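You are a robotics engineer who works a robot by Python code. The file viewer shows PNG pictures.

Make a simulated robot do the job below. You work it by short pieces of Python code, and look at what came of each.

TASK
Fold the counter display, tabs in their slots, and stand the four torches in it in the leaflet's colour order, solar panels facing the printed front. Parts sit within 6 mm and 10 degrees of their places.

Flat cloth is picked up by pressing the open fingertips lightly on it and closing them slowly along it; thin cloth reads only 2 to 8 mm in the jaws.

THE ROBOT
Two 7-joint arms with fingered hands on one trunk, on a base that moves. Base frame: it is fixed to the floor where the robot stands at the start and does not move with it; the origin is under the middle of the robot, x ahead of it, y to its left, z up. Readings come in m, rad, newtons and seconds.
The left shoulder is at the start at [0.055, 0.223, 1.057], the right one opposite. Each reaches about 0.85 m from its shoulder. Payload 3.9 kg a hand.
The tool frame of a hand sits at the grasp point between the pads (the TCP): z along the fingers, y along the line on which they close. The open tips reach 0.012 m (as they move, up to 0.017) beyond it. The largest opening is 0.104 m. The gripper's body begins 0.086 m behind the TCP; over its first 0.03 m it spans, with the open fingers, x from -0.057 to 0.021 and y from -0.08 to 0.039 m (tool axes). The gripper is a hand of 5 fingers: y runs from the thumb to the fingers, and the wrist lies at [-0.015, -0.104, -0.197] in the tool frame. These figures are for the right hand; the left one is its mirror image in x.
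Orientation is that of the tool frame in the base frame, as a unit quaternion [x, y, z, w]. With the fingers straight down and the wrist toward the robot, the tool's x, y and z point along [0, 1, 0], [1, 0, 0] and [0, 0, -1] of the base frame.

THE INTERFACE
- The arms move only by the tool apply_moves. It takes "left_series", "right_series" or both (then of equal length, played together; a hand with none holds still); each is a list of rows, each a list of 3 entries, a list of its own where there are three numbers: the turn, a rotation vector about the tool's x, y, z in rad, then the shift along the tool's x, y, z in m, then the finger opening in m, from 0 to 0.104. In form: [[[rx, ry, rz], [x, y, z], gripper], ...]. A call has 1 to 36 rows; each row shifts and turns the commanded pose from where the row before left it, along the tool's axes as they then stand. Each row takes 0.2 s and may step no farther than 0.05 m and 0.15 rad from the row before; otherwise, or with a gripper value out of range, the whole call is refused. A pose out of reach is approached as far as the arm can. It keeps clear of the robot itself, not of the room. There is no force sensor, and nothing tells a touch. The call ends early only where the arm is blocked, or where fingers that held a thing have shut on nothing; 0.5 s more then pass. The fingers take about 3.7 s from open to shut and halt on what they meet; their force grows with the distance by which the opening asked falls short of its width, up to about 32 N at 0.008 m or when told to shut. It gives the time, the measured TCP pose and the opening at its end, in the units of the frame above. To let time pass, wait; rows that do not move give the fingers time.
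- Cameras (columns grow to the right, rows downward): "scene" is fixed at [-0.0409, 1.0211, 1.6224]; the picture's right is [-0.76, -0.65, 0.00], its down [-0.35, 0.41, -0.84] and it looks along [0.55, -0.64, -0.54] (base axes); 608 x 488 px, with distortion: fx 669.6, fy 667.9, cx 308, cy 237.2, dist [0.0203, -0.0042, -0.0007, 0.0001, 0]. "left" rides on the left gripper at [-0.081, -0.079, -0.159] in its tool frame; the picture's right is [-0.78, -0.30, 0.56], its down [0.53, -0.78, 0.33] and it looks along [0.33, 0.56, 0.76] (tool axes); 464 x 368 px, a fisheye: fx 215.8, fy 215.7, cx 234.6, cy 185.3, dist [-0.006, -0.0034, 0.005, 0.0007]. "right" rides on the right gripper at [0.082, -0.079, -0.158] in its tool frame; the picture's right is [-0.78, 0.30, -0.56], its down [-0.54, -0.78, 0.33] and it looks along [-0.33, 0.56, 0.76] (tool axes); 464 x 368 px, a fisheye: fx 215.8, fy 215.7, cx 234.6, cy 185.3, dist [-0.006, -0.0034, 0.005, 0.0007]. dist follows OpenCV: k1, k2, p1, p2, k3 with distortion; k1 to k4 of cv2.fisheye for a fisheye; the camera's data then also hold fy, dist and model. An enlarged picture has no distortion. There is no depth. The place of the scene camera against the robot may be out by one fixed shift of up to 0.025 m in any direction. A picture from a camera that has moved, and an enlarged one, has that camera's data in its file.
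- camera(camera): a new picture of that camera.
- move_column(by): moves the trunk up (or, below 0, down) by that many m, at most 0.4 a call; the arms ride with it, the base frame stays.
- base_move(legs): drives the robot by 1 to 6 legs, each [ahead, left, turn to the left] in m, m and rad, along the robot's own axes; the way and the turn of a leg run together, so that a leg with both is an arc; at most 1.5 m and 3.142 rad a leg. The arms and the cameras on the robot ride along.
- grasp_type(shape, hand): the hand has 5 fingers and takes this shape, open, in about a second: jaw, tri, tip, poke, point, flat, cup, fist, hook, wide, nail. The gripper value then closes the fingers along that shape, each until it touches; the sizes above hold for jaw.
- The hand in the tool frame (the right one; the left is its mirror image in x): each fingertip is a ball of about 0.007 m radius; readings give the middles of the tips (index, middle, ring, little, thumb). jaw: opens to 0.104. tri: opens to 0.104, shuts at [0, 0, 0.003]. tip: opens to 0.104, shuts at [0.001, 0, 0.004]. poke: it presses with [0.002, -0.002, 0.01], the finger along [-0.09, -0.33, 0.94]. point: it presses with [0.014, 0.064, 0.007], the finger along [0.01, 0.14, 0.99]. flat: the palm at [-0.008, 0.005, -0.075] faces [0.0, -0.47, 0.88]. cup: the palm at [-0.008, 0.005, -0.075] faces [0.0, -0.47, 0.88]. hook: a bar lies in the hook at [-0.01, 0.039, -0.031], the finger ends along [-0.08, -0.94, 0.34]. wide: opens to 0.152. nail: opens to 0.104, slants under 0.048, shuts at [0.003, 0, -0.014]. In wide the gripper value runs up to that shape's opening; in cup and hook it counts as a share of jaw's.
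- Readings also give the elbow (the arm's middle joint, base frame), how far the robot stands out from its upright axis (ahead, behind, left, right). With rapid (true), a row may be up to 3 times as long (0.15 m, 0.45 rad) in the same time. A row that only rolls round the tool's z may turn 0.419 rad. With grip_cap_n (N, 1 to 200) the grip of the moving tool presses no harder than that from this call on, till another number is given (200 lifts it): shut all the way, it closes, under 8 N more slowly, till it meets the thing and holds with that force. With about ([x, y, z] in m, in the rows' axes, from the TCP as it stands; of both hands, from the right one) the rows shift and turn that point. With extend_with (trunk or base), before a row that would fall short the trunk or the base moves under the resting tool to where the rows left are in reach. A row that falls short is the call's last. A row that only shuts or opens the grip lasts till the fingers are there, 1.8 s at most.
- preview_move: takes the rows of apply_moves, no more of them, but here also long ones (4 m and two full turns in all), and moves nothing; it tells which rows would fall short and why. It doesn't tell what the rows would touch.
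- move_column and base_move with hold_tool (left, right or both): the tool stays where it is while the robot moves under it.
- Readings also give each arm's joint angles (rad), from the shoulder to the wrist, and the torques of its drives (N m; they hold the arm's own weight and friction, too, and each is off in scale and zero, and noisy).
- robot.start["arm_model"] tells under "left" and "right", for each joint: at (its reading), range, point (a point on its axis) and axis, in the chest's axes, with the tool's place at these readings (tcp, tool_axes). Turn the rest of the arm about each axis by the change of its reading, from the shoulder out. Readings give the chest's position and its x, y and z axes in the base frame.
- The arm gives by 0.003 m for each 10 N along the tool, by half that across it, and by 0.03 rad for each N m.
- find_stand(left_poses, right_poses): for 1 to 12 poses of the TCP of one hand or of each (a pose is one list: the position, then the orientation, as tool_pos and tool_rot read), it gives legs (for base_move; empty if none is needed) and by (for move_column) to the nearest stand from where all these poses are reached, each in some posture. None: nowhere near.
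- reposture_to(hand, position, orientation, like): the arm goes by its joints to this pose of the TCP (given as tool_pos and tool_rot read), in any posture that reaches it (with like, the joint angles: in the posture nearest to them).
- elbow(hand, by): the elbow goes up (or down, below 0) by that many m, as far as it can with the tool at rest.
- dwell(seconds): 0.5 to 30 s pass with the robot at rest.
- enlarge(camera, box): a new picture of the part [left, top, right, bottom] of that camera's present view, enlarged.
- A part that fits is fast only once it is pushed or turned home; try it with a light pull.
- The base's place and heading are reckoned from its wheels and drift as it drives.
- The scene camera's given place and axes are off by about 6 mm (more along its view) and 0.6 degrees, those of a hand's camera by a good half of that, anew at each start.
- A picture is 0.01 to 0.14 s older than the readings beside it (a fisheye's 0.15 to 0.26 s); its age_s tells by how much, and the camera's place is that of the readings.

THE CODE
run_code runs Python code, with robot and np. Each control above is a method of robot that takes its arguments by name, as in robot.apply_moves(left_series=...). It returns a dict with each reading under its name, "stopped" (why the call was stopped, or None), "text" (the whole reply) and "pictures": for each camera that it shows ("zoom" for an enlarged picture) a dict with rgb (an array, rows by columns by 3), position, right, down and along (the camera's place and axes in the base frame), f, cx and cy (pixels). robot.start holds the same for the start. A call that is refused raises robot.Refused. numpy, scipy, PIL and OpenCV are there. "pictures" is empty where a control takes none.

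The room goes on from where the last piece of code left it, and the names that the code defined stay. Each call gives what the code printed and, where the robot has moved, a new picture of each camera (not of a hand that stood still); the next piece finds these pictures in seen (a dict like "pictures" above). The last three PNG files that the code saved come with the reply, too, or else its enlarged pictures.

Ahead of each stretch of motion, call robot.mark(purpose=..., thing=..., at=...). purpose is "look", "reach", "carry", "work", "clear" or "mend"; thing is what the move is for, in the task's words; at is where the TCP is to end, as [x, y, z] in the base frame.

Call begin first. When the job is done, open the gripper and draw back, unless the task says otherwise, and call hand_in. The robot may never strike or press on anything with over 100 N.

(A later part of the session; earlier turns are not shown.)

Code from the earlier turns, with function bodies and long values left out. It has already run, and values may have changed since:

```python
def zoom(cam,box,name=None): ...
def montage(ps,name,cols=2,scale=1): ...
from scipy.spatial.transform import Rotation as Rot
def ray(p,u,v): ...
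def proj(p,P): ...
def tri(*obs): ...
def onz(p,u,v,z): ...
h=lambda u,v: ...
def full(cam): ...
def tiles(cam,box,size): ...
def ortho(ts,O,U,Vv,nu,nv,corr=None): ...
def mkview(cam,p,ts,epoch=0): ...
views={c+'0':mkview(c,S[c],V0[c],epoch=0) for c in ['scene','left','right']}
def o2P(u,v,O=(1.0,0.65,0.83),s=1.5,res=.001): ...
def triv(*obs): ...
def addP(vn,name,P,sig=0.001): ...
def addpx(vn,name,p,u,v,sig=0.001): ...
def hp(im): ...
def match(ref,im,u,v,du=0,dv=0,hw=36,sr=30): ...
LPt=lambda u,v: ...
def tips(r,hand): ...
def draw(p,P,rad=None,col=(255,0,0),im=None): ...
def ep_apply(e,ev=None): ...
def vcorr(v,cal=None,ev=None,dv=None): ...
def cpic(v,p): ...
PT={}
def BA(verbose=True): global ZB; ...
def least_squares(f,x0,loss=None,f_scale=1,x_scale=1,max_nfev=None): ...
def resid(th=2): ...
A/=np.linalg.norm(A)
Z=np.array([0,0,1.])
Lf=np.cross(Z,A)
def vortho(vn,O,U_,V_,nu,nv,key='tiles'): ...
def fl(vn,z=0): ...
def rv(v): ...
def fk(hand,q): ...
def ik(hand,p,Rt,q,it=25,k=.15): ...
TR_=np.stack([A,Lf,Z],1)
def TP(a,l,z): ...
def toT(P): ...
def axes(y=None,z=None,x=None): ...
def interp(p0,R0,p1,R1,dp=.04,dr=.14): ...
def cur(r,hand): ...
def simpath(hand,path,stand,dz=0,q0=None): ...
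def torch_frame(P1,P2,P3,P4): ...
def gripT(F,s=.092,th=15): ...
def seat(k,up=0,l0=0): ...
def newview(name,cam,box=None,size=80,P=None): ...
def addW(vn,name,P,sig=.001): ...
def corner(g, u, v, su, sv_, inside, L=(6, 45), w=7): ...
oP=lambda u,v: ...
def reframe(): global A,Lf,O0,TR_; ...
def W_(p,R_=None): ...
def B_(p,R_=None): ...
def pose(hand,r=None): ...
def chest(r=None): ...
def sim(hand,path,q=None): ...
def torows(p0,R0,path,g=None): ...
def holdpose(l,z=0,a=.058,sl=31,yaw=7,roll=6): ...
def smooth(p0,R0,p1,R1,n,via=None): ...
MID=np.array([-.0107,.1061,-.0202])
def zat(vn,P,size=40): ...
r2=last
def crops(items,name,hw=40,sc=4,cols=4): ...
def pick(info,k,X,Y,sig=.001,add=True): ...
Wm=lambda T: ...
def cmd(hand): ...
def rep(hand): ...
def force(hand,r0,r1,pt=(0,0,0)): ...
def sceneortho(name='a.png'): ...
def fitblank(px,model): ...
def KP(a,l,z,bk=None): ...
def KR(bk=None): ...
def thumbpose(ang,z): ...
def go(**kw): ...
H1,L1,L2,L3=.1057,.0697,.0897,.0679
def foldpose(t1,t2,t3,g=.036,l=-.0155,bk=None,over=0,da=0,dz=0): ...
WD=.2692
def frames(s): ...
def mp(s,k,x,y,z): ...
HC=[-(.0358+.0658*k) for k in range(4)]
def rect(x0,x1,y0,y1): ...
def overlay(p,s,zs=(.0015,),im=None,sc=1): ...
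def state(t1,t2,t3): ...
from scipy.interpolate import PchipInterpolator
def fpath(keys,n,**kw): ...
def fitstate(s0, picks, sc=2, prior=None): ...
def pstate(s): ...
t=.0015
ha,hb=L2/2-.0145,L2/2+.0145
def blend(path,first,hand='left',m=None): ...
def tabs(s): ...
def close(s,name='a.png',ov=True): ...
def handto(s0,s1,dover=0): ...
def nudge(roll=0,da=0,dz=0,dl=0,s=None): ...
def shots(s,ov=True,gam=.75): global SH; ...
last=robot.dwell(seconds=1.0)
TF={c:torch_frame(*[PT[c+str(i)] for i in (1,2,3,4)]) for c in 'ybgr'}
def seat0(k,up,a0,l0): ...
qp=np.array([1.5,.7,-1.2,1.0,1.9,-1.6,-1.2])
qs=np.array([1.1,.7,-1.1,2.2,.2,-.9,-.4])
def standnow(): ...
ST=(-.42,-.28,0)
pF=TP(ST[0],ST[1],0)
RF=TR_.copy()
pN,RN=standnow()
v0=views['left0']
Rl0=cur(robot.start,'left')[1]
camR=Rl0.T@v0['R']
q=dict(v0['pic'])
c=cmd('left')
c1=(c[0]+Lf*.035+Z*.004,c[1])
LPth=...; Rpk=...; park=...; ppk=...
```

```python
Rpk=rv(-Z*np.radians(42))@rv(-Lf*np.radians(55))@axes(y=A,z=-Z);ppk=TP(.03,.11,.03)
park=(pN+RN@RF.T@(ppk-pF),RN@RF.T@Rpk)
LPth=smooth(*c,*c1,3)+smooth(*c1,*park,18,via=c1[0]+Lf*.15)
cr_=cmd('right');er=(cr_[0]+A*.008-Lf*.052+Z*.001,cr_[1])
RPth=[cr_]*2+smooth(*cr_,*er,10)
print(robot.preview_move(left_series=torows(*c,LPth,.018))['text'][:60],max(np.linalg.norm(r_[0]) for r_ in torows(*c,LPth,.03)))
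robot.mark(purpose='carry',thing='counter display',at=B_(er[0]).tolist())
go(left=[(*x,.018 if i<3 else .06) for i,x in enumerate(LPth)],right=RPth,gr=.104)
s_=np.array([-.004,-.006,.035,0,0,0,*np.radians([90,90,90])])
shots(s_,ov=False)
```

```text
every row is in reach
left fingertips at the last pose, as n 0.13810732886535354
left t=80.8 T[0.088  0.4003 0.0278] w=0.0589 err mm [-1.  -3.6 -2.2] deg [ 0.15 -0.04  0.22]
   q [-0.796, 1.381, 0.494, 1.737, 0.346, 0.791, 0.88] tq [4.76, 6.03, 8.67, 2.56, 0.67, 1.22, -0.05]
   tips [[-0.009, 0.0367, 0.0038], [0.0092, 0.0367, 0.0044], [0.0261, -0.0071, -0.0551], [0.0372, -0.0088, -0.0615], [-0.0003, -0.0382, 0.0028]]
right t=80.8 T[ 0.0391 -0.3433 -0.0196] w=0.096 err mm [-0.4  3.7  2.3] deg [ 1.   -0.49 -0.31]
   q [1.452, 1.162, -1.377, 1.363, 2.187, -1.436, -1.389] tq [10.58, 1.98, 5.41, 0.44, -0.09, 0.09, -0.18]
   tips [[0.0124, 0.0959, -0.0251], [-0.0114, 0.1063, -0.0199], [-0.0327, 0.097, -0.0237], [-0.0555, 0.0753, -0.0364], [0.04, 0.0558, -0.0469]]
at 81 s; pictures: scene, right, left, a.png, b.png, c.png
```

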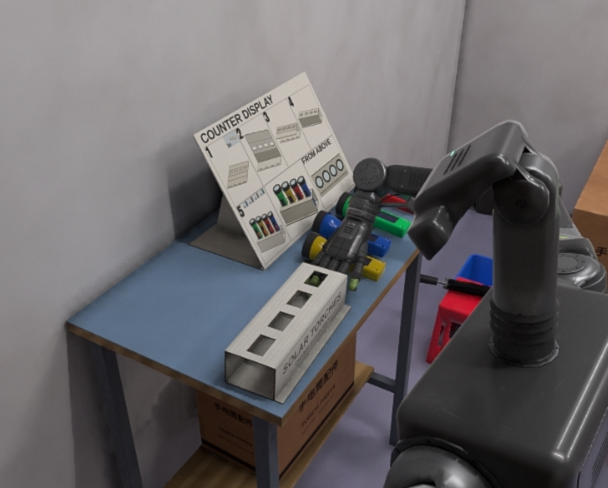

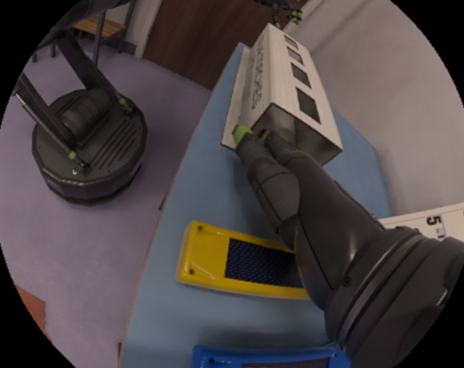

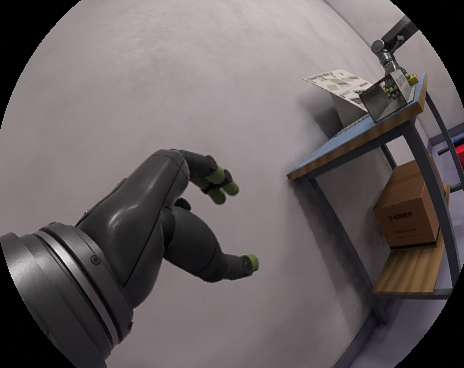

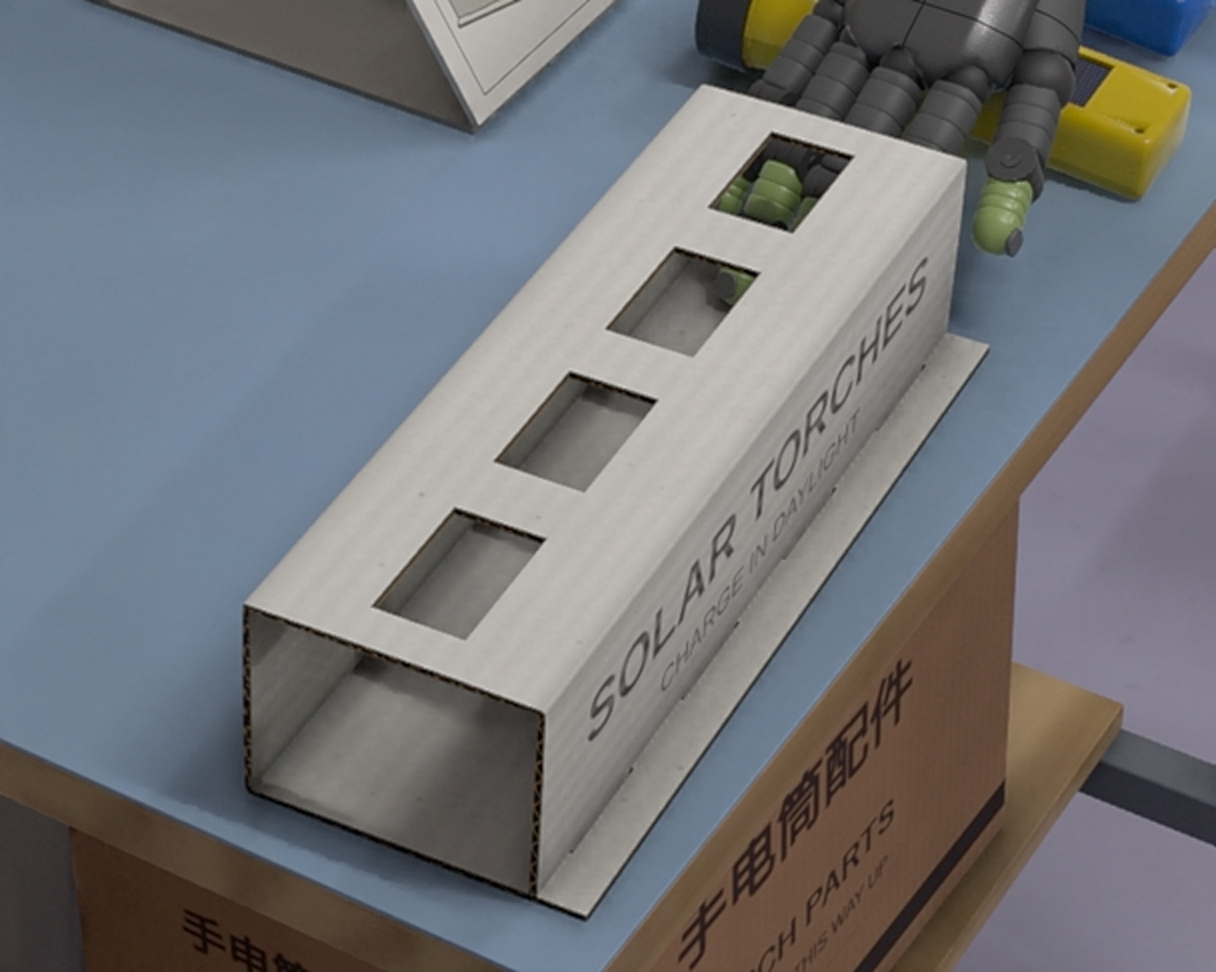

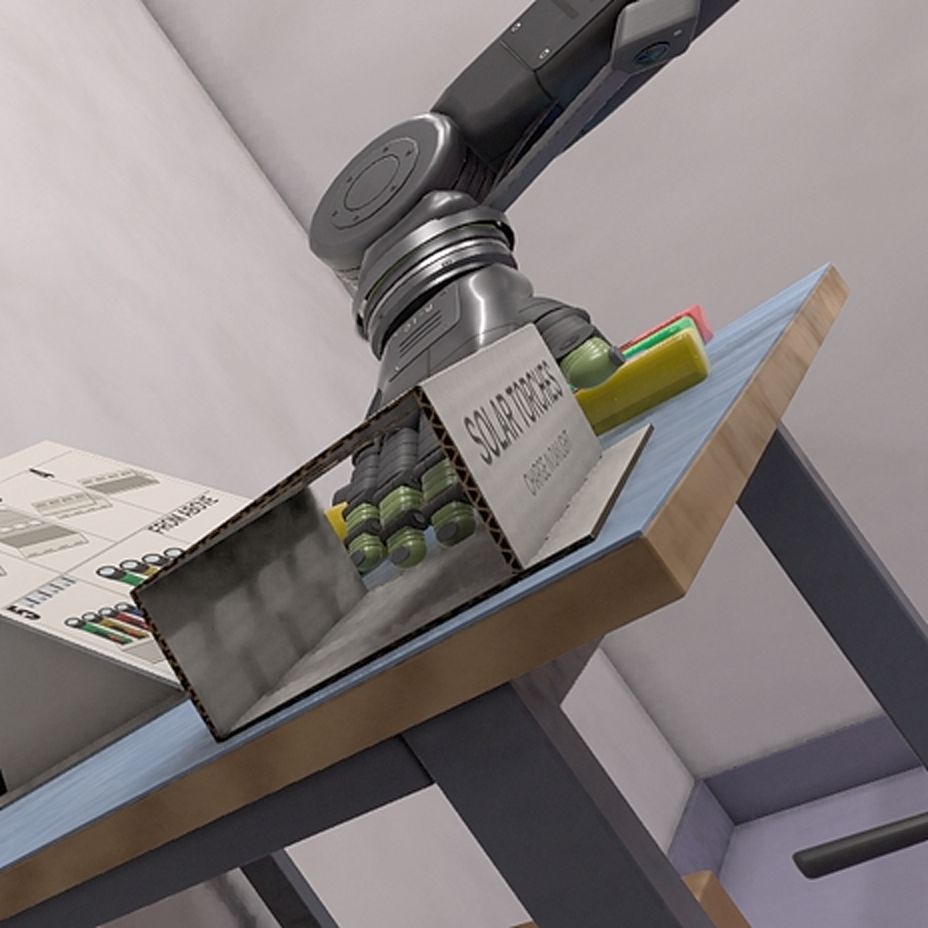

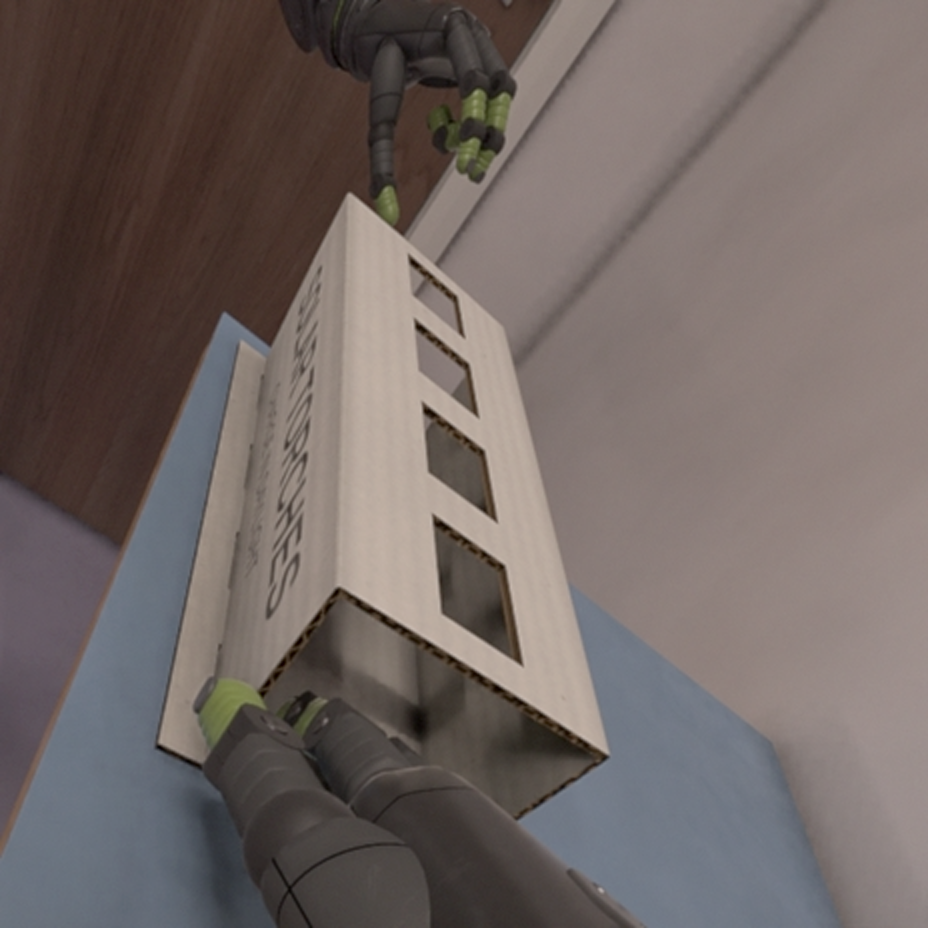

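```python
S6=fitstate(s_,[('scene',0,0,-WD,t,990,345),('scene',0,0,0,t,586,914),('scene',2,ha,HC[0]+.0224,-t,371,605),('scene',2,hb,HC[0]-.0224,-t,548,536),('scene',2,ha,HC[3]+.0224,-t,707,207),('scene',2,hb,HC[3]-.0224,-t,856,154),('scene',2,0,0,0,247,608),('scene',3,0,0,0,541,714),('scene',0,H1,0,0,249,789),
('left',0,0,0,0,593,538),('left',2,0,0,0,136,595),('left',0,H1,0,0,220,738),('left',3,0,0,0,417,390),('left',3,L3,0,0,517,571),
('right',0,0,-WD,t,156,743),('right',0,0,0,t,241,340),('right',2,hb,HC[3]+.0224,-t,432,512),('right',2,ha,HC[3]-.0224,-t,523,667),('right',2,0,-WD,0,604,756),('right',3,0,-WD,0,339,592)],prior=[.02,.02,.1,.0003,.002,.002,.5,.5,.5])
tabs(S6)
c=cmd('right')
e1=(c[0]+Z*.013-Lf*.008,c[1]);e2=(c[0]+Z*.04-Lf*.055-A*.003,c[1]);e3=(c[0]+Z*.17-Lf*.06-A*.0,c[1])
def spline(pts,n):
    P=np.array([p for p,_ in pts]);Rs=Rot.from_matrix([R_ for _,R_ in pts])
    d=np.linalg.norm(np.diff(P,axis=0),axis=1)+.25*(Rs[1:]*Rs[:-1].inv()).magnitude();d=np.concatenate([[0],np.cumsum(d**.75)]);d/=d[-1]
    f=PchipInterpolator(d,P);g=PchipInterpolator(d,(Rs*Rs[0].inv()).as_rotvec())
    return [(f(s),rv(g(s))@pts[0][1]) for s in [.7*u+.3*(3*u*u-2*u**3) for u in np.arange(1,n+1)/n]]
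path=spline([c,e1,e2,e3],11)
for p,R_ in path: print(toT(p+R_@MID))
pN,RN=standnow();print('after drive',toT(pF+RF@RN.T@(e3[0]-pN)),toT(gripT(TF['b'])[0]))
```

```text
res mm [0.5 0.5 0.4 0.7 0.6 0.8 0.6 0.7 0.6 0.3 1.5 1.3 0.3 0.5 0.4 1.  0.6 0.8 1.2 0.7]
a,l,z mm [-9.9 -5.1 -0.3] yaw,pitch,roll [ 3.37 -0.03  0.1 ] folds [93.7 86.4 93.9]
 TCP in front panel [ 47.9 399.  107. ] hand turn vs panel (x along,y hinge,z normal) [-58.5  98.8  -1.9]
 tab tip: 0.1 mm behind slot middle, -2.8 mm above base top
[ 0.0651 -0.2482  0.0091]
[ 0.0648 -0.2564  0.0175]
[ 0.0635 -0.2737  0.025 ]
[ 0.0621 -0.2924  0.0332]
[ 0.0622 -0.2995  0.0448]
[ 0.063  -0.3011  0.0608]
[ 0.0637 -0.3023  0.0805]
[ 0.0643 -0.3031  0.1028]
[ 0.0647 -0.3037  0.1263]
[ 0.0649 -0.3039  0.1496]
[ 0.065 -0.304  0.171]
after drive [ 0.0549 -0.702   0.1482] [ 0.1127 -0.4693  0.0194]
at 81 s; pictures: none, as the robot has not moved
```

```python
tp_=toT(mp(S6,2,L2-.014,-.187,-t));print(tp_)
HK2=dict(sl=26,roll=5,yaw=4)
top=lambda z,da=0:holdpose(tp_[1]+da*.06,z=tp_[2]+z,a=tp_[0]+da,**HK2)
e3=(c[0]+Z*.088-Lf*.048-A*.012,c[1]);e4=top(.018);e4=(e4[0]-Lf*.02,e4[1])
path=spline([c,e1,e2,e3,e4,top(.002)],17)+smooth(*top(.002),*top(-.012),5)
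for p,R_ in path: print(toT(p+R_@MID))
print(sim('right',path)[-1])
robot.mark(purpose='work',thing='counter display',at=B_(top(0,.004)[0]).tolist())
go(right=path+smooth(*top(-.012),*top(-.012,.0045),4),gr=.104,show='right')
print(force('right',r2,last,MID));print(toT(Wm(tips(last,'right'))))
def endview(s,name='a.png'):
    out=[]
    for cam,size in [('scene',80),('left',62)]:
        v=newview('n'+cam,cam);p=cpic(v,zat('n'+cam,mp(s,0,.055,0,.035),size));SH[cam]=p
        p['rgb']=np.clip((p['rgb']/255.)**.7*290,0,255).astype(np.uint8);out.append(overlay(p,s,zs=(0,),sc=1.5))
    montage(out,name)
sq=S6.copy();sq[6:]=np.pi/2;endview(sq)
```

```text
[ 0.0266 -0.1904  0.0689]
[ 0.0651 -0.2474  0.0078]
[ 0.065  -0.2529  0.0149]
[ 0.0644 -0.2644  0.0213]
[ 0.0633 -0.2808  0.0276]
[ 0.0623 -0.2951  0.0347]
[ 0.0619 -0.2989  0.0447]
[ 0.0598 -0.2975  0.0627]
[ 0.0563 -0.2949  0.0813]
[ 0.0524 -0.2913  0.0893]
[ 0.0472 -0.2815  0.0909]
[ 0.0408 -0.2653  0.0922]
[ 0.0346 -0.2465  0.0931]
[ 0.0297 -0.2286  0.0936]
[ 0.027  -0.2142  0.0939]
[ 0.0264 -0.2044  0.0921]
[ 0.0263 -0.1967  0.0853]
[ 0.0266 -0.1904  0.0779]
[ 0.0266 -0.1904  0.0758]
[ 0.0266 -0.1904  0.0726]
[ 0.0266 -0.1904  0.0691]
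[ 0.0266 -0.1904  0.066 ]
[ 0.0266 -0.1904  0.0639]
(array([ 1.3234,  1.2021, -1.0492,  1.6399,  2.0976, -1.5241, -1.1364]), 0.0, 0.48, array([-0.2606, -0.4781,  0.1896]))
right t=86.5 T[ 0.0112 -0.2909  0.0463] w=0.096 err mm [-0.2  3.4  5.5] deg [ 1.99 -1.02  0.23]
   q [1.51, 1.225, -1.293, 1.625, 2.197, -1.45, -1.204] tq [7.93, 1.26, 4.68, -0.23, -1.32, 0.55, -0.05]
   tips [[0.0124, 0.0959, -0.0251], [-0.0095, 0.1079, -0.0209], [-0.032, 0.0986, -0.0234], [-0.0555, 0.0753, -0.0364], [0.04, 0.0558, -0.0469]]
[-3.7152 -1.0572 10.1343]
[[ 0.0067 -0.1967  0.0791]
 [ 0.029  -0.1857  0.0742]
 [ 0.051  -0.1965  0.0744]
 [ 0.0737 -0.2221  0.084 ]
 [-0.0219 -0.2366  0.0999]]
at 87 s; pictures: scene, right, a.png
```

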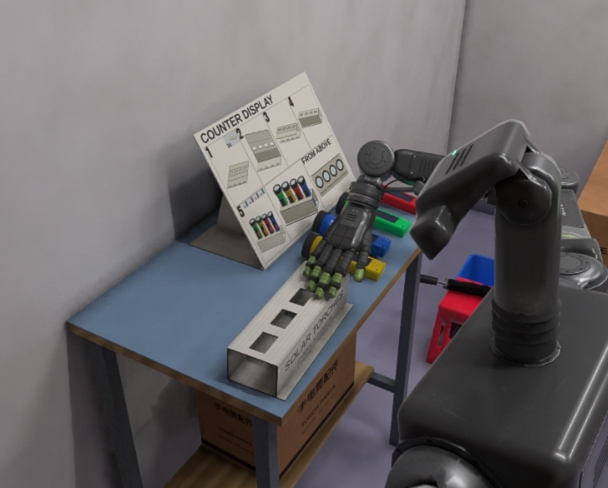

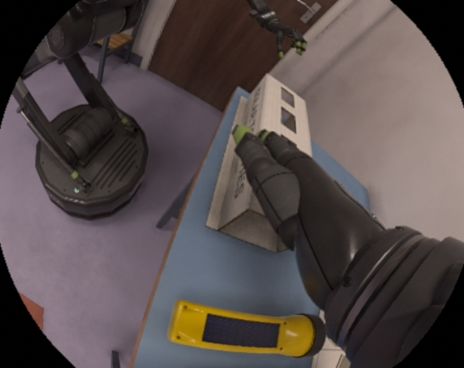

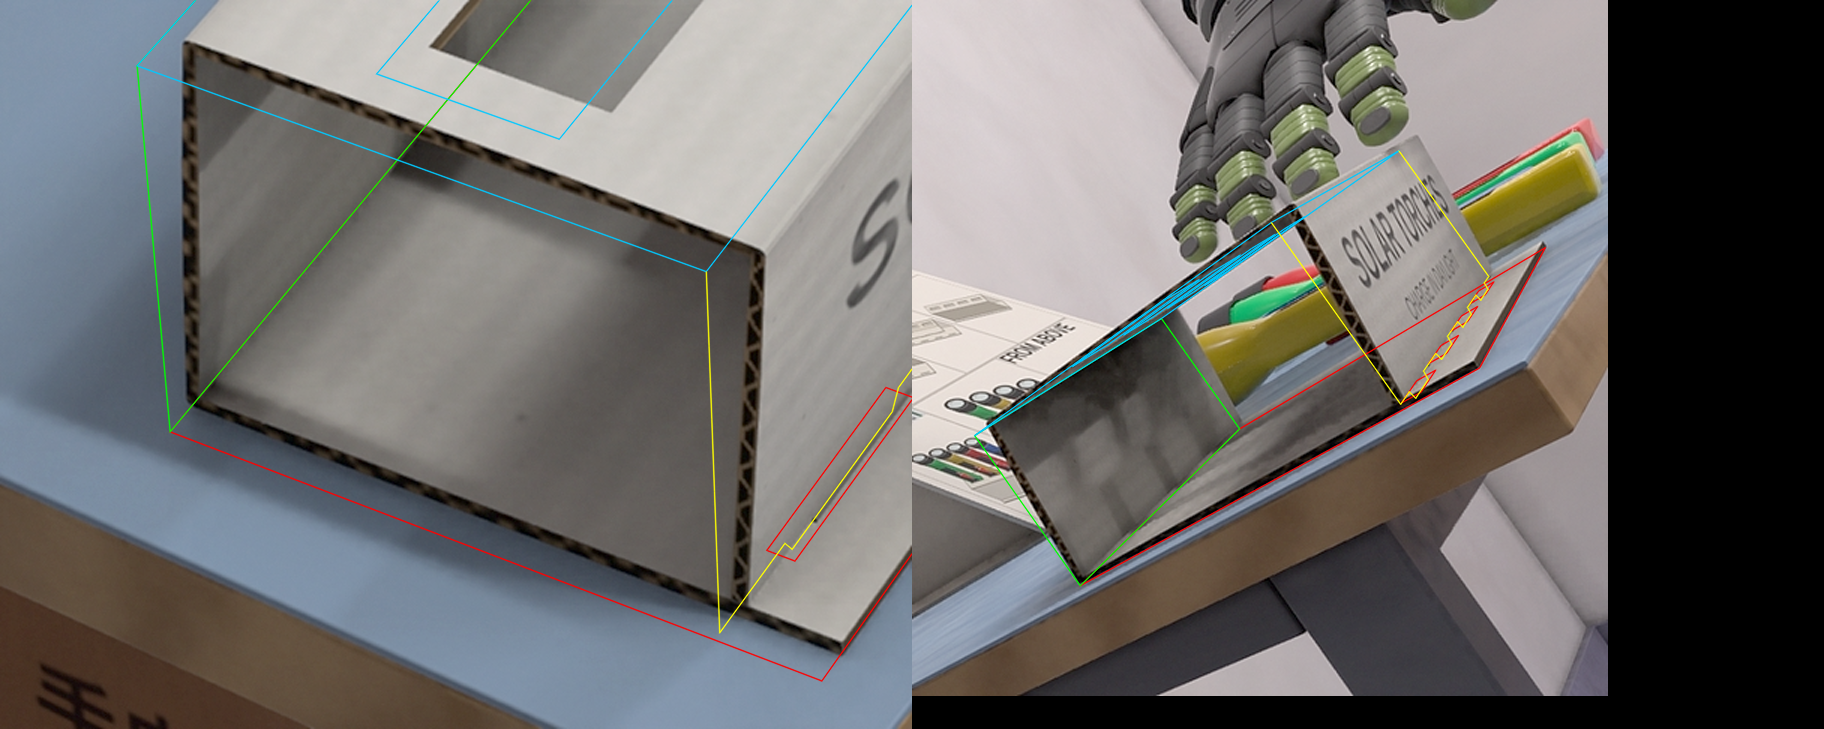

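```python
go(right=smooth(*cmd('right'),*top(-.015,.009),5),gr=.104,show='right')
print(force('right',r2,last,MID));print(toT(Wm(tips(last,'right'))))
sq[1]-=.0058;endview(sq)
```

```text
right t=87.8 T[ 0.0151 -0.2896  0.0462] w=0.096 err mm [-0.8  4.4  8.4] deg [ 2.34 -1.19  0.67]
   q [1.504, 1.216, -1.292, 1.611, 2.203, -1.449, -1.216] tq [7.01, 0.22, 3.15, -0.91, -1.81, 0.69, 0.06]
   tips [[0.0124, 0.0959, -0.0251], [-0.0096, 0.1065, -0.0208], [-0.0327, 0.0967, -0.0237], [-0.0555, 0.0753, -0.0364], [0.04, 0.0558, -0.0469]]
[-4.7807 -2.3814 13.2356]
[[ 0.0098 -0.1956  0.0796]
 [ 0.032  -0.1858  0.0746]
 [ 0.0547 -0.197   0.0751]
 [ 0.077  -0.2205  0.0845]
 [-0.0186 -0.2359  0.1   ]]
at 88 s; pictures: scene, a.png
```

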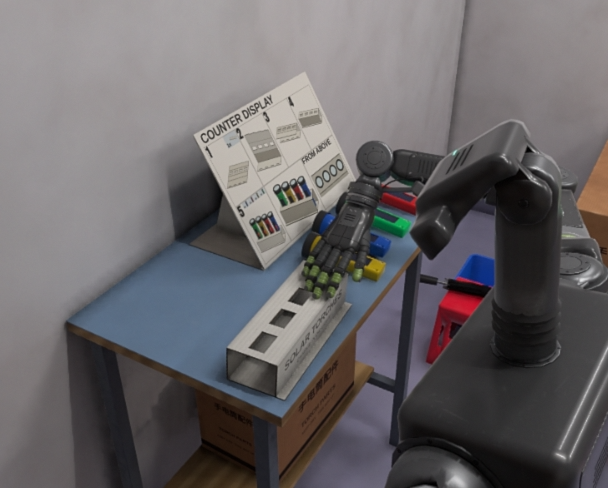

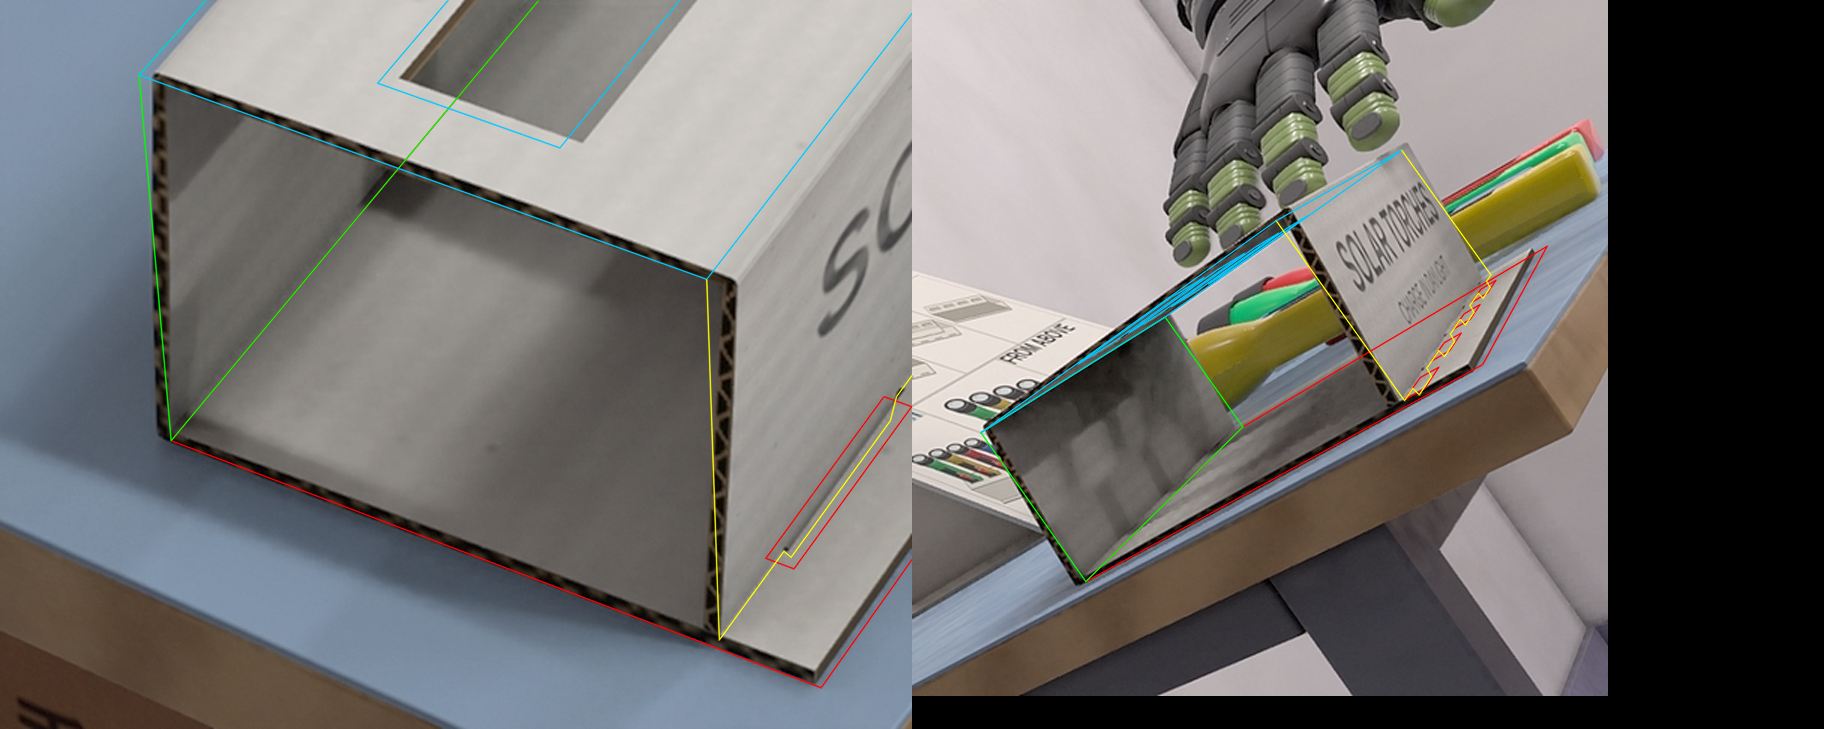

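```python
e1=top(-.027,.009);e=top(-.027,.0145)
go(right=smooth(*cmd('right'),*e1,4)+smooth(*e1,*e,5),gr=.104,show='right')
print(force('right',r2,last,MID));print(toT(Wm(tips(last,'right'))))
sq[0]+=.0012;sq[2]+=.01;endview(sq)
```

```text
right t=90.1 T[ 0.0204 -0.287   0.04  ] w=0.096 err mm [-1.   6.8 14.2] deg [ 4.92 -1.98  1.13]
   q [1.524, 1.206, -1.344, 1.574, 2.25, -1.424, -1.281] tq [4.01, -0.34, -0.3, -1.8, -4.22, 1.26, 0.42]
   tips [[0.0124, 0.0959, -0.0251], [-0.0097, 0.107, -0.0204], [-0.0323, 0.0976, -0.0235], [-0.0555, 0.0753, -0.0364], [0.04, 0.0558, -0.0469]]
[-8.6106 -3.3888 23.5838]
[[ 0.0138 -0.1946  0.0775]
 [ 0.0362 -0.1839  0.0729]
 [ 0.0584 -0.1945  0.0736]
 [ 0.0812 -0.2192  0.0822]
 [-0.0145 -0.236   0.0957]]
at 90 s; pictures: scene, right, a.png
```

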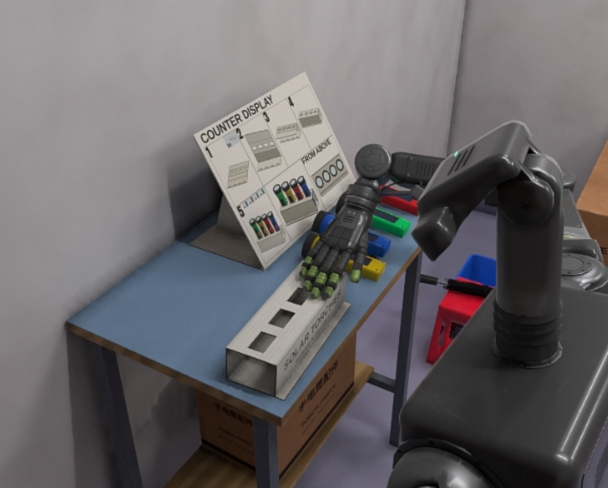

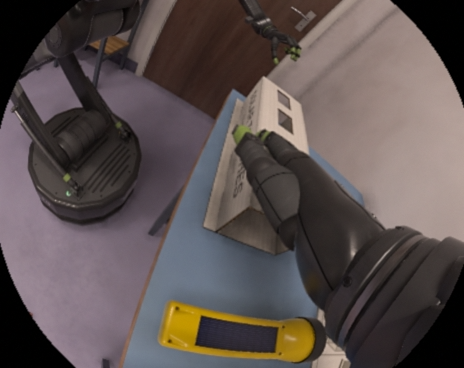

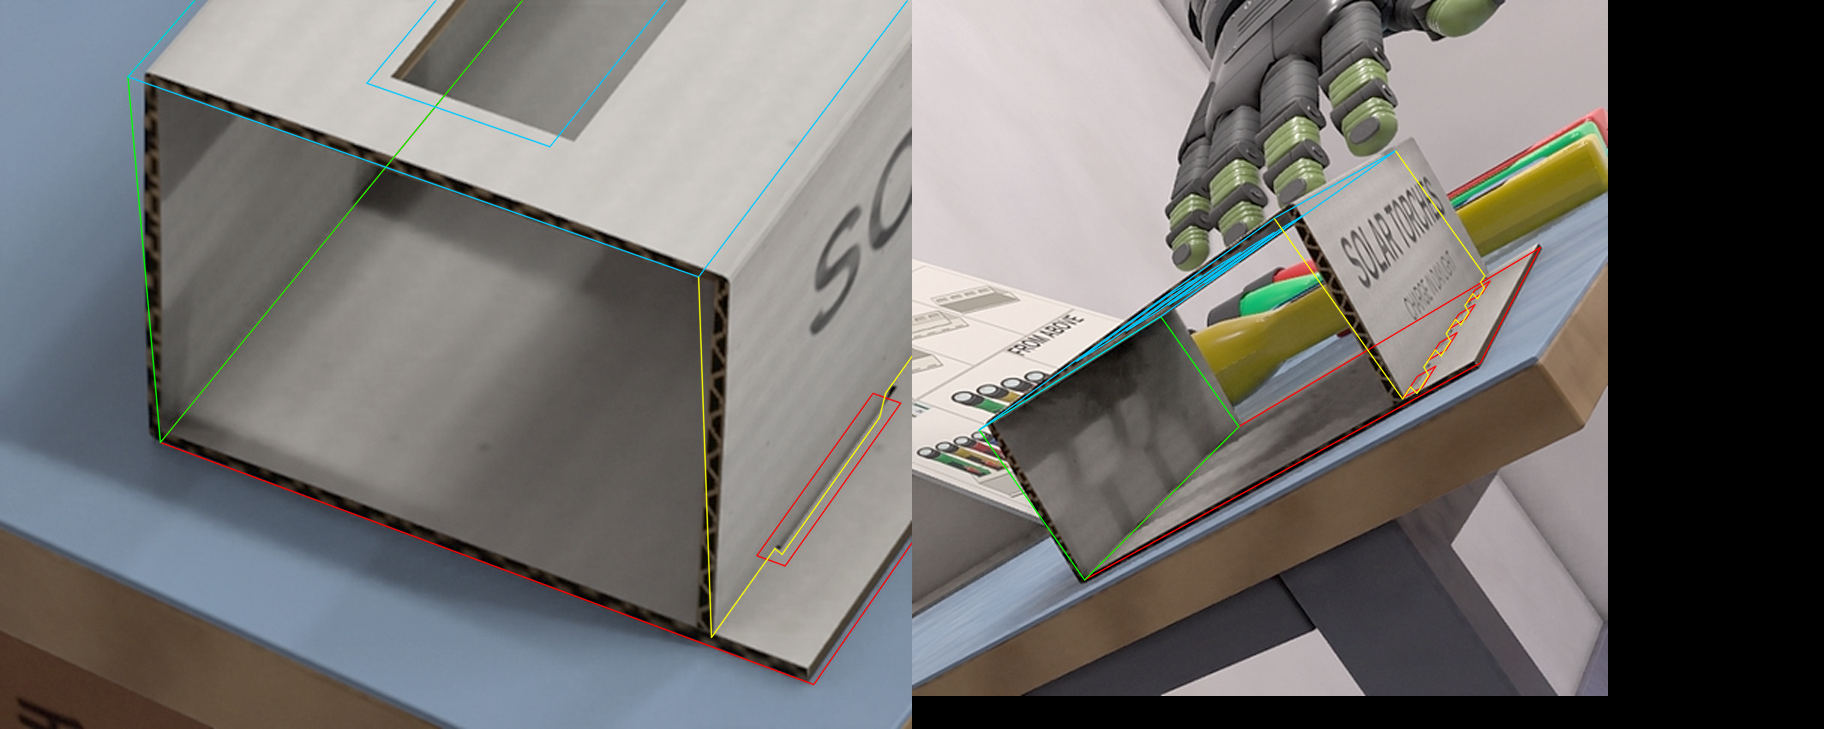

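```python
c=cmd('right');e1=top(-.004,.008);e2=top(.03,.008)
# end so that after the drive the hand hovers over the blue torch
gb=gripT(TF['b']);pN,RN=standnow()
hovb=(gb[0]+Z*.125-A*.03-Lf*.04,rv(Lf*np.radians(5))@gb[1]);e3=(pN+RN@RF.T@(hovb[0]-pF),RN@RF.T@hovb[1]);print(toT(e3[0]))
path=smooth(*c,*e1,4)+spline([e1,e2,e3],9)
for p,R_ in path[3:]: print(toT(p+R_@MID))
robot.mark(purpose='clear',thing='counter display',at=B_(e3[0]).tolist())
go(right=path,gr=.104,show='right')
robot.mark(purpose='reach',thing='blue torch',at=B_(hovb[0]).tolist())
last=robot.grasp_type(shape='tri',hand='right')
pN,RN=standnow();th=Rot.from_matrix(RN.T@RF).as_rotvec()[2];d=rv([0,0,-th/2])@RN.T@(pF-pN);print(d,th)
print('left tips after',toT(np.array([pF+RF@RN.T@(x-pN) for x in Wm(tips(last,'left'))])))
sq[0]+=.001;endview(sq)
```

```text
[ 0.0848 -0.2175  0.1444]
[ 0.0346 -0.1899  0.0719]
[ 0.0346 -0.1899  0.086 ]
[ 0.0346 -0.1899  0.1011]
[ 0.0356 -0.189   0.1141]
[ 0.0408 -0.1835  0.1263]
[ 0.0503 -0.1735  0.1371]
[ 0.0634 -0.1598  0.1456]
[ 0.0786 -0.1438  0.1514]
[ 0.0943 -0.1273  0.1545]
[ 0.1086 -0.1122  0.1554]
right t=94.0 T[ 0.0853 -0.2172  0.1439] w=0.096 err mm [ 0.6  0.3 -0.5] deg [-0.1  -0.11 -0.12]
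   q [1.787, 0.798, -1.33, 1.286, 2.155, -1.71, -0.866] tq [15.76, -1.14, 7.26, 0.29, 0.81, 0.32, -0.29]
   tips [[0.0124, 0.0959, -0.0251], [-0.0113, 0.1077, -0.0216], [-0.0329, 0.0963, -0.0237], [-0.0555, 0.0753, -0.0364], [0.04, 0.0558, -0.0469]]
[-0.0098 -0.3375  0.    ] 0.09160592263194899
left tips after [[ 0.0411  0.0846  0.0555]
 [ 0.0536  0.0978  0.0552]
 [ 0.0096  0.1596  0.0534]
 [ 0.0124  0.172   0.0557]
 [ 0.0142  0.1202 -0.0053]]
at 95 s; pictures: scene, right, a.png
```

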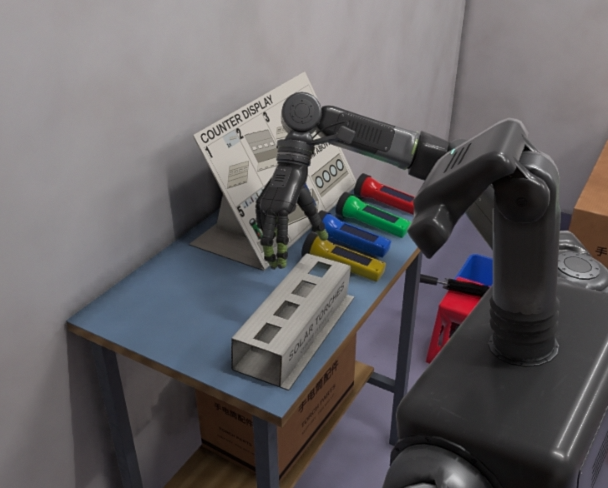

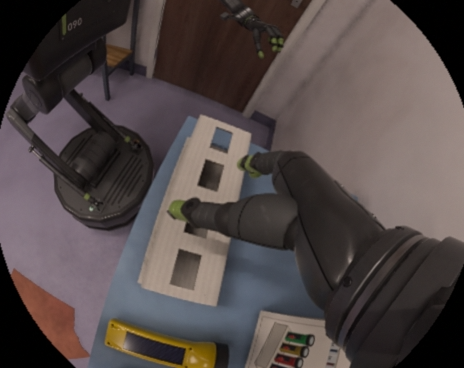

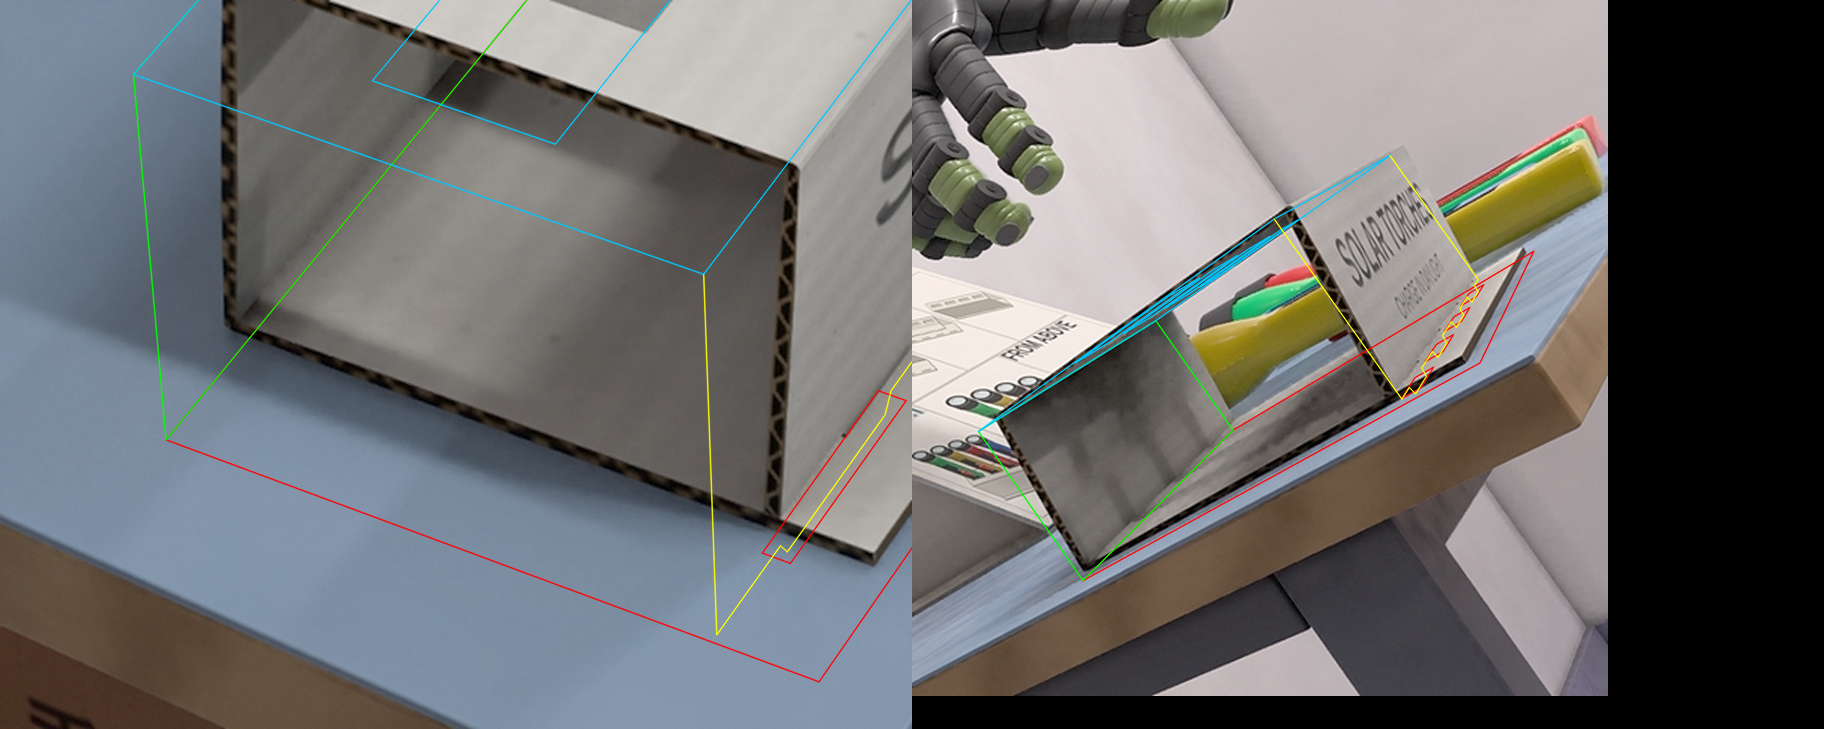

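```python
s_=S6.copy();s_[:3]=[-.004,-.031,.065]
shots(s_,ov=False)
```

```text
at 95 s; pictures: a.png, b.png, c.png
```

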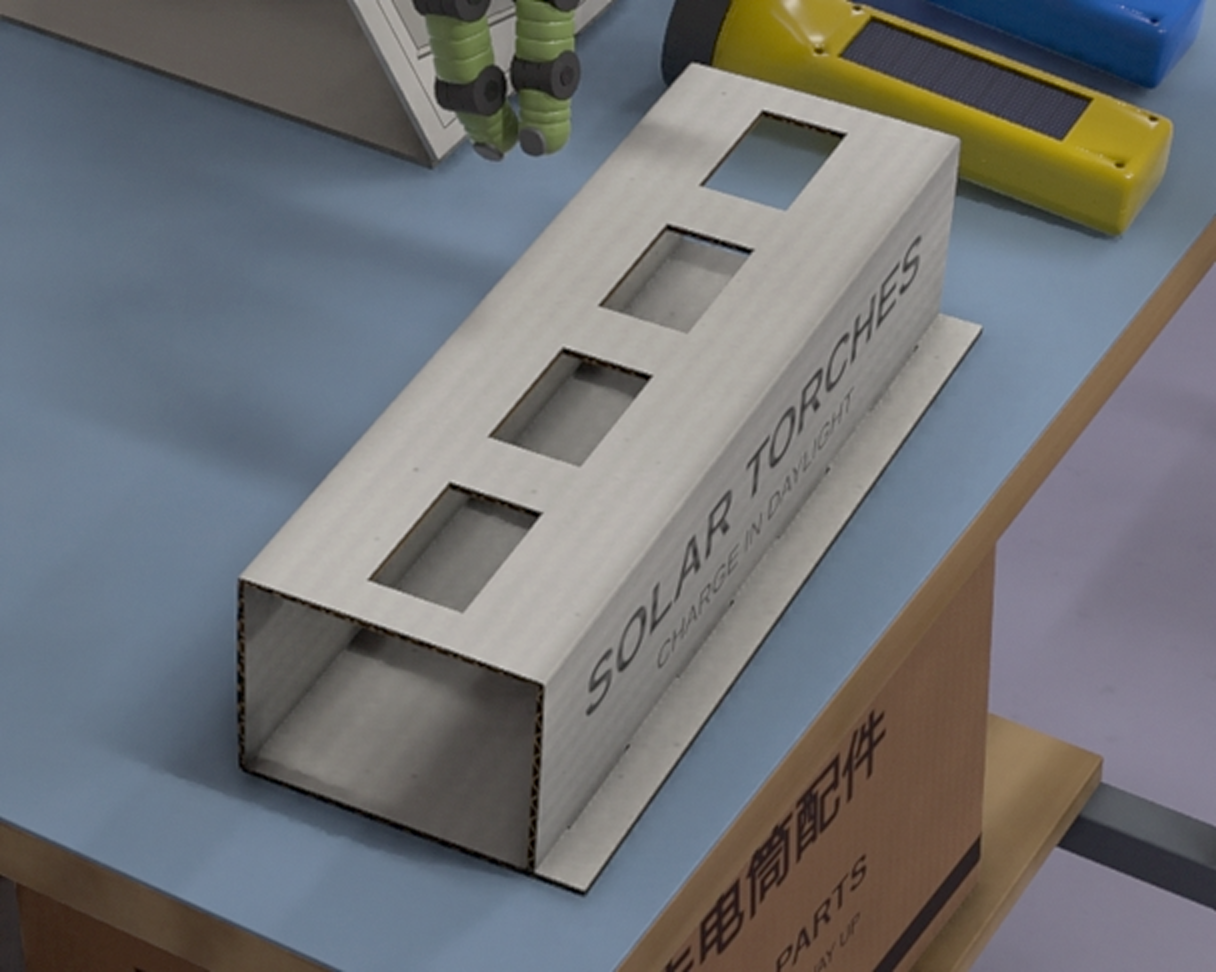

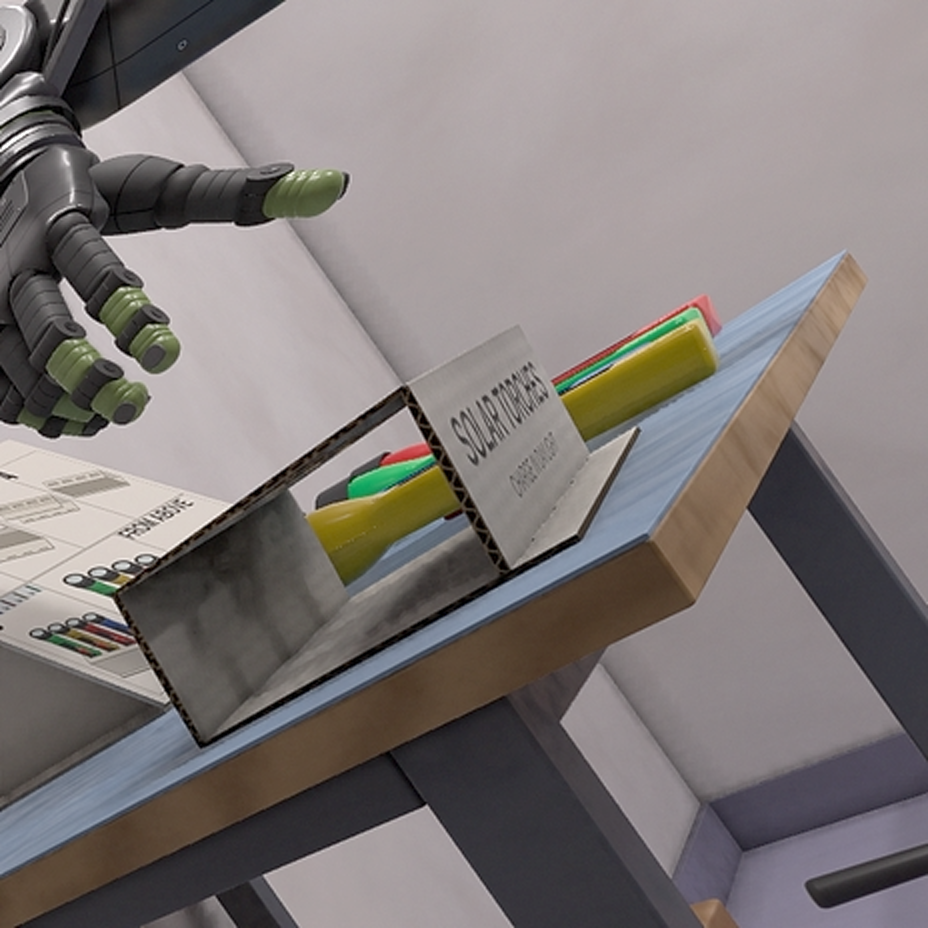

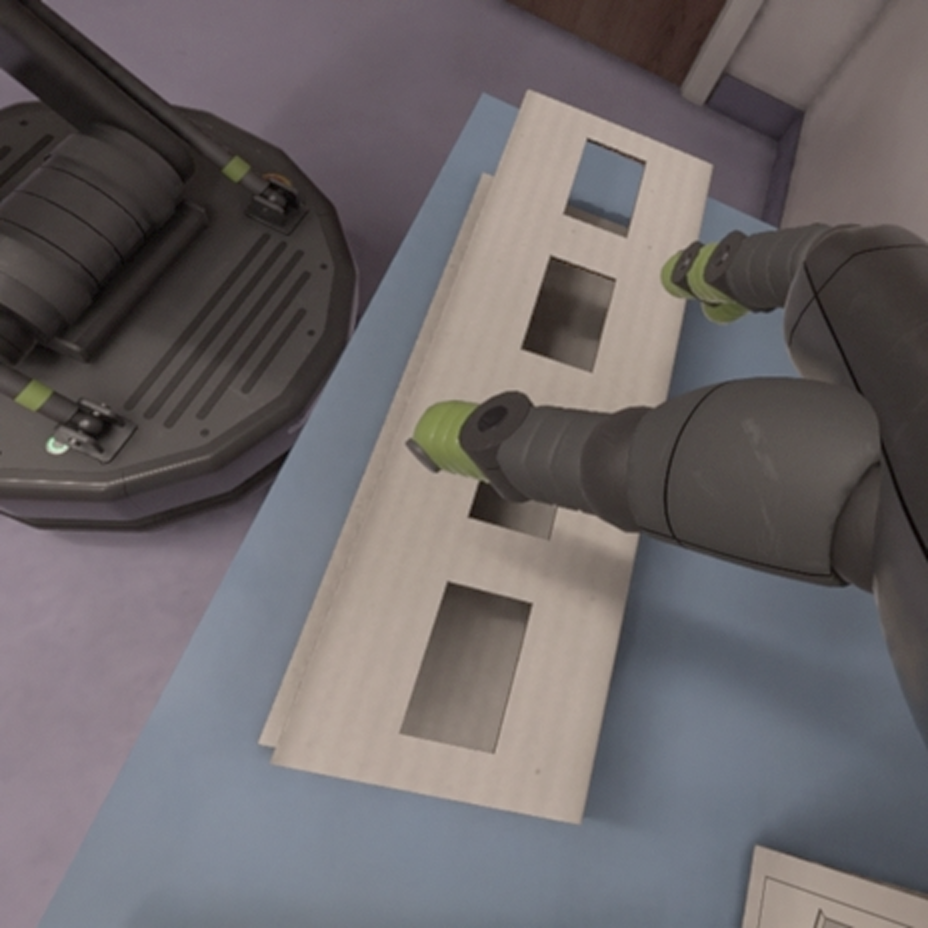

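```python
FLAT=[.02,.02,.1,.0003,.002,.002,.5,.5,.5]
pks=[('scene',0,0,-WD,t,983,325),('scene',0,0,0,t,585,891),('scene',2,ha,HC[0]+.0224,-t,367,579),('scene',2,hb,HC[0]-.0224,-t,544,512),('scene',2,ha,HC[3]+.0224,-t,699,185),('scene',2,hb,HC[3]-.0224,-t,849,133),('scene',2,0,0,0,242,583),('scene',3,0,0,0,540,687),('scene',0,H1,0,0,244,767),
('left',0,0,0,0,579,538),('left',2,0,0,0,120,597),('left',0,H1,0,0,202,742),('left',3,0,0,0,405,389),('left',3,L3,0,0,505,571),
('right',0,0,-WD,t,258,743),('right',0,0,0,t,482,173),('right',2,hb,HC[3]+.0224,-t,448,581),('right',2,ha,HC[3]-.0224,-t,495,754),('right',2,hb,HC[3]-.0224,-t,400,733),('right',2,ha,HC[3]+.0224,-t,533,602),('right',2,hb,HC[0]+.0224,-t,587,138),('right',2,ha,HC[0]-.0224,-t,626,238)]
S7=fitstate(s_,pks,prior=FLAT);tabs(S7)
for cam in ['scene','left','right']: fitstate(S7,[p for p in pks if p[0]==cam],prior=[.02,.003,.005,.001,.0005,.0005,.5,.5,.5])
```

```text
res mm [0.4 0.5 0.4 0.4 0.5 0.5 0.8 0.9 0.2 0.9 1.1 2.2 0.9 0.8 0.3 1.9 0.3 0.2 0.2 0.7 1.6 1.6]
a,l,z mm [ -2.1 -34.9  -0.3] yaw,pitch,roll [ 3.63 -0.01  0.03] folds [94.  86.  94.9]
 TCP in front panel [ 49.2 429.7 102.4] hand turn vs panel (x along,y hinge,z normal) [-58.5  99.8  -1.3]
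 tab tip: 0.9 mm behind slot middle, -2.7 mm above base top
res mm [0.4 0.3 0.3 0.1 0.3 0.2 0.7 0.6 0.4]
a,l,z mm [ -2.3 -34.5  -0.1] yaw,pitch,roll [ 3.67 -0.01  0.03] folds [93.7 86.4 94.9]
 TCP in front panel [ 49.5 429.2 102.4] hand turn vs panel (x along,y hinge,z normal) [-58.5  99.9  -1.2]
res mm [0.3 1.2 1.5 0.1 0.1]
a,l,z mm [ -0.6 -37.4  -0.1] yaw,pitch,roll [ 3.59 -0.01  0.03] folds [94.2 85.7 94.3]
 TCP in front panel [ 48.3 432.4 101.5] hand turn vs panel (x along,y hinge,z normal) [-58.4  99.1  -1.7]
res mm [0.2 0.6 0.2 0.2 0.2 0.3 0.2 0.5]
a,l,z mm [ -3.6 -35.1  -1. ] yaw,pitch,roll [ 3.86 -0.01  0.03] folds [93.7 87.4 94.9]
 TCP in front panel [ 49.1 429.4 104.6] hand turn vs panel (x along,y hinge,z normal) [-58.5 100.7  -0.6]
at 95 s; pictures: none, as the robot has not moved
```

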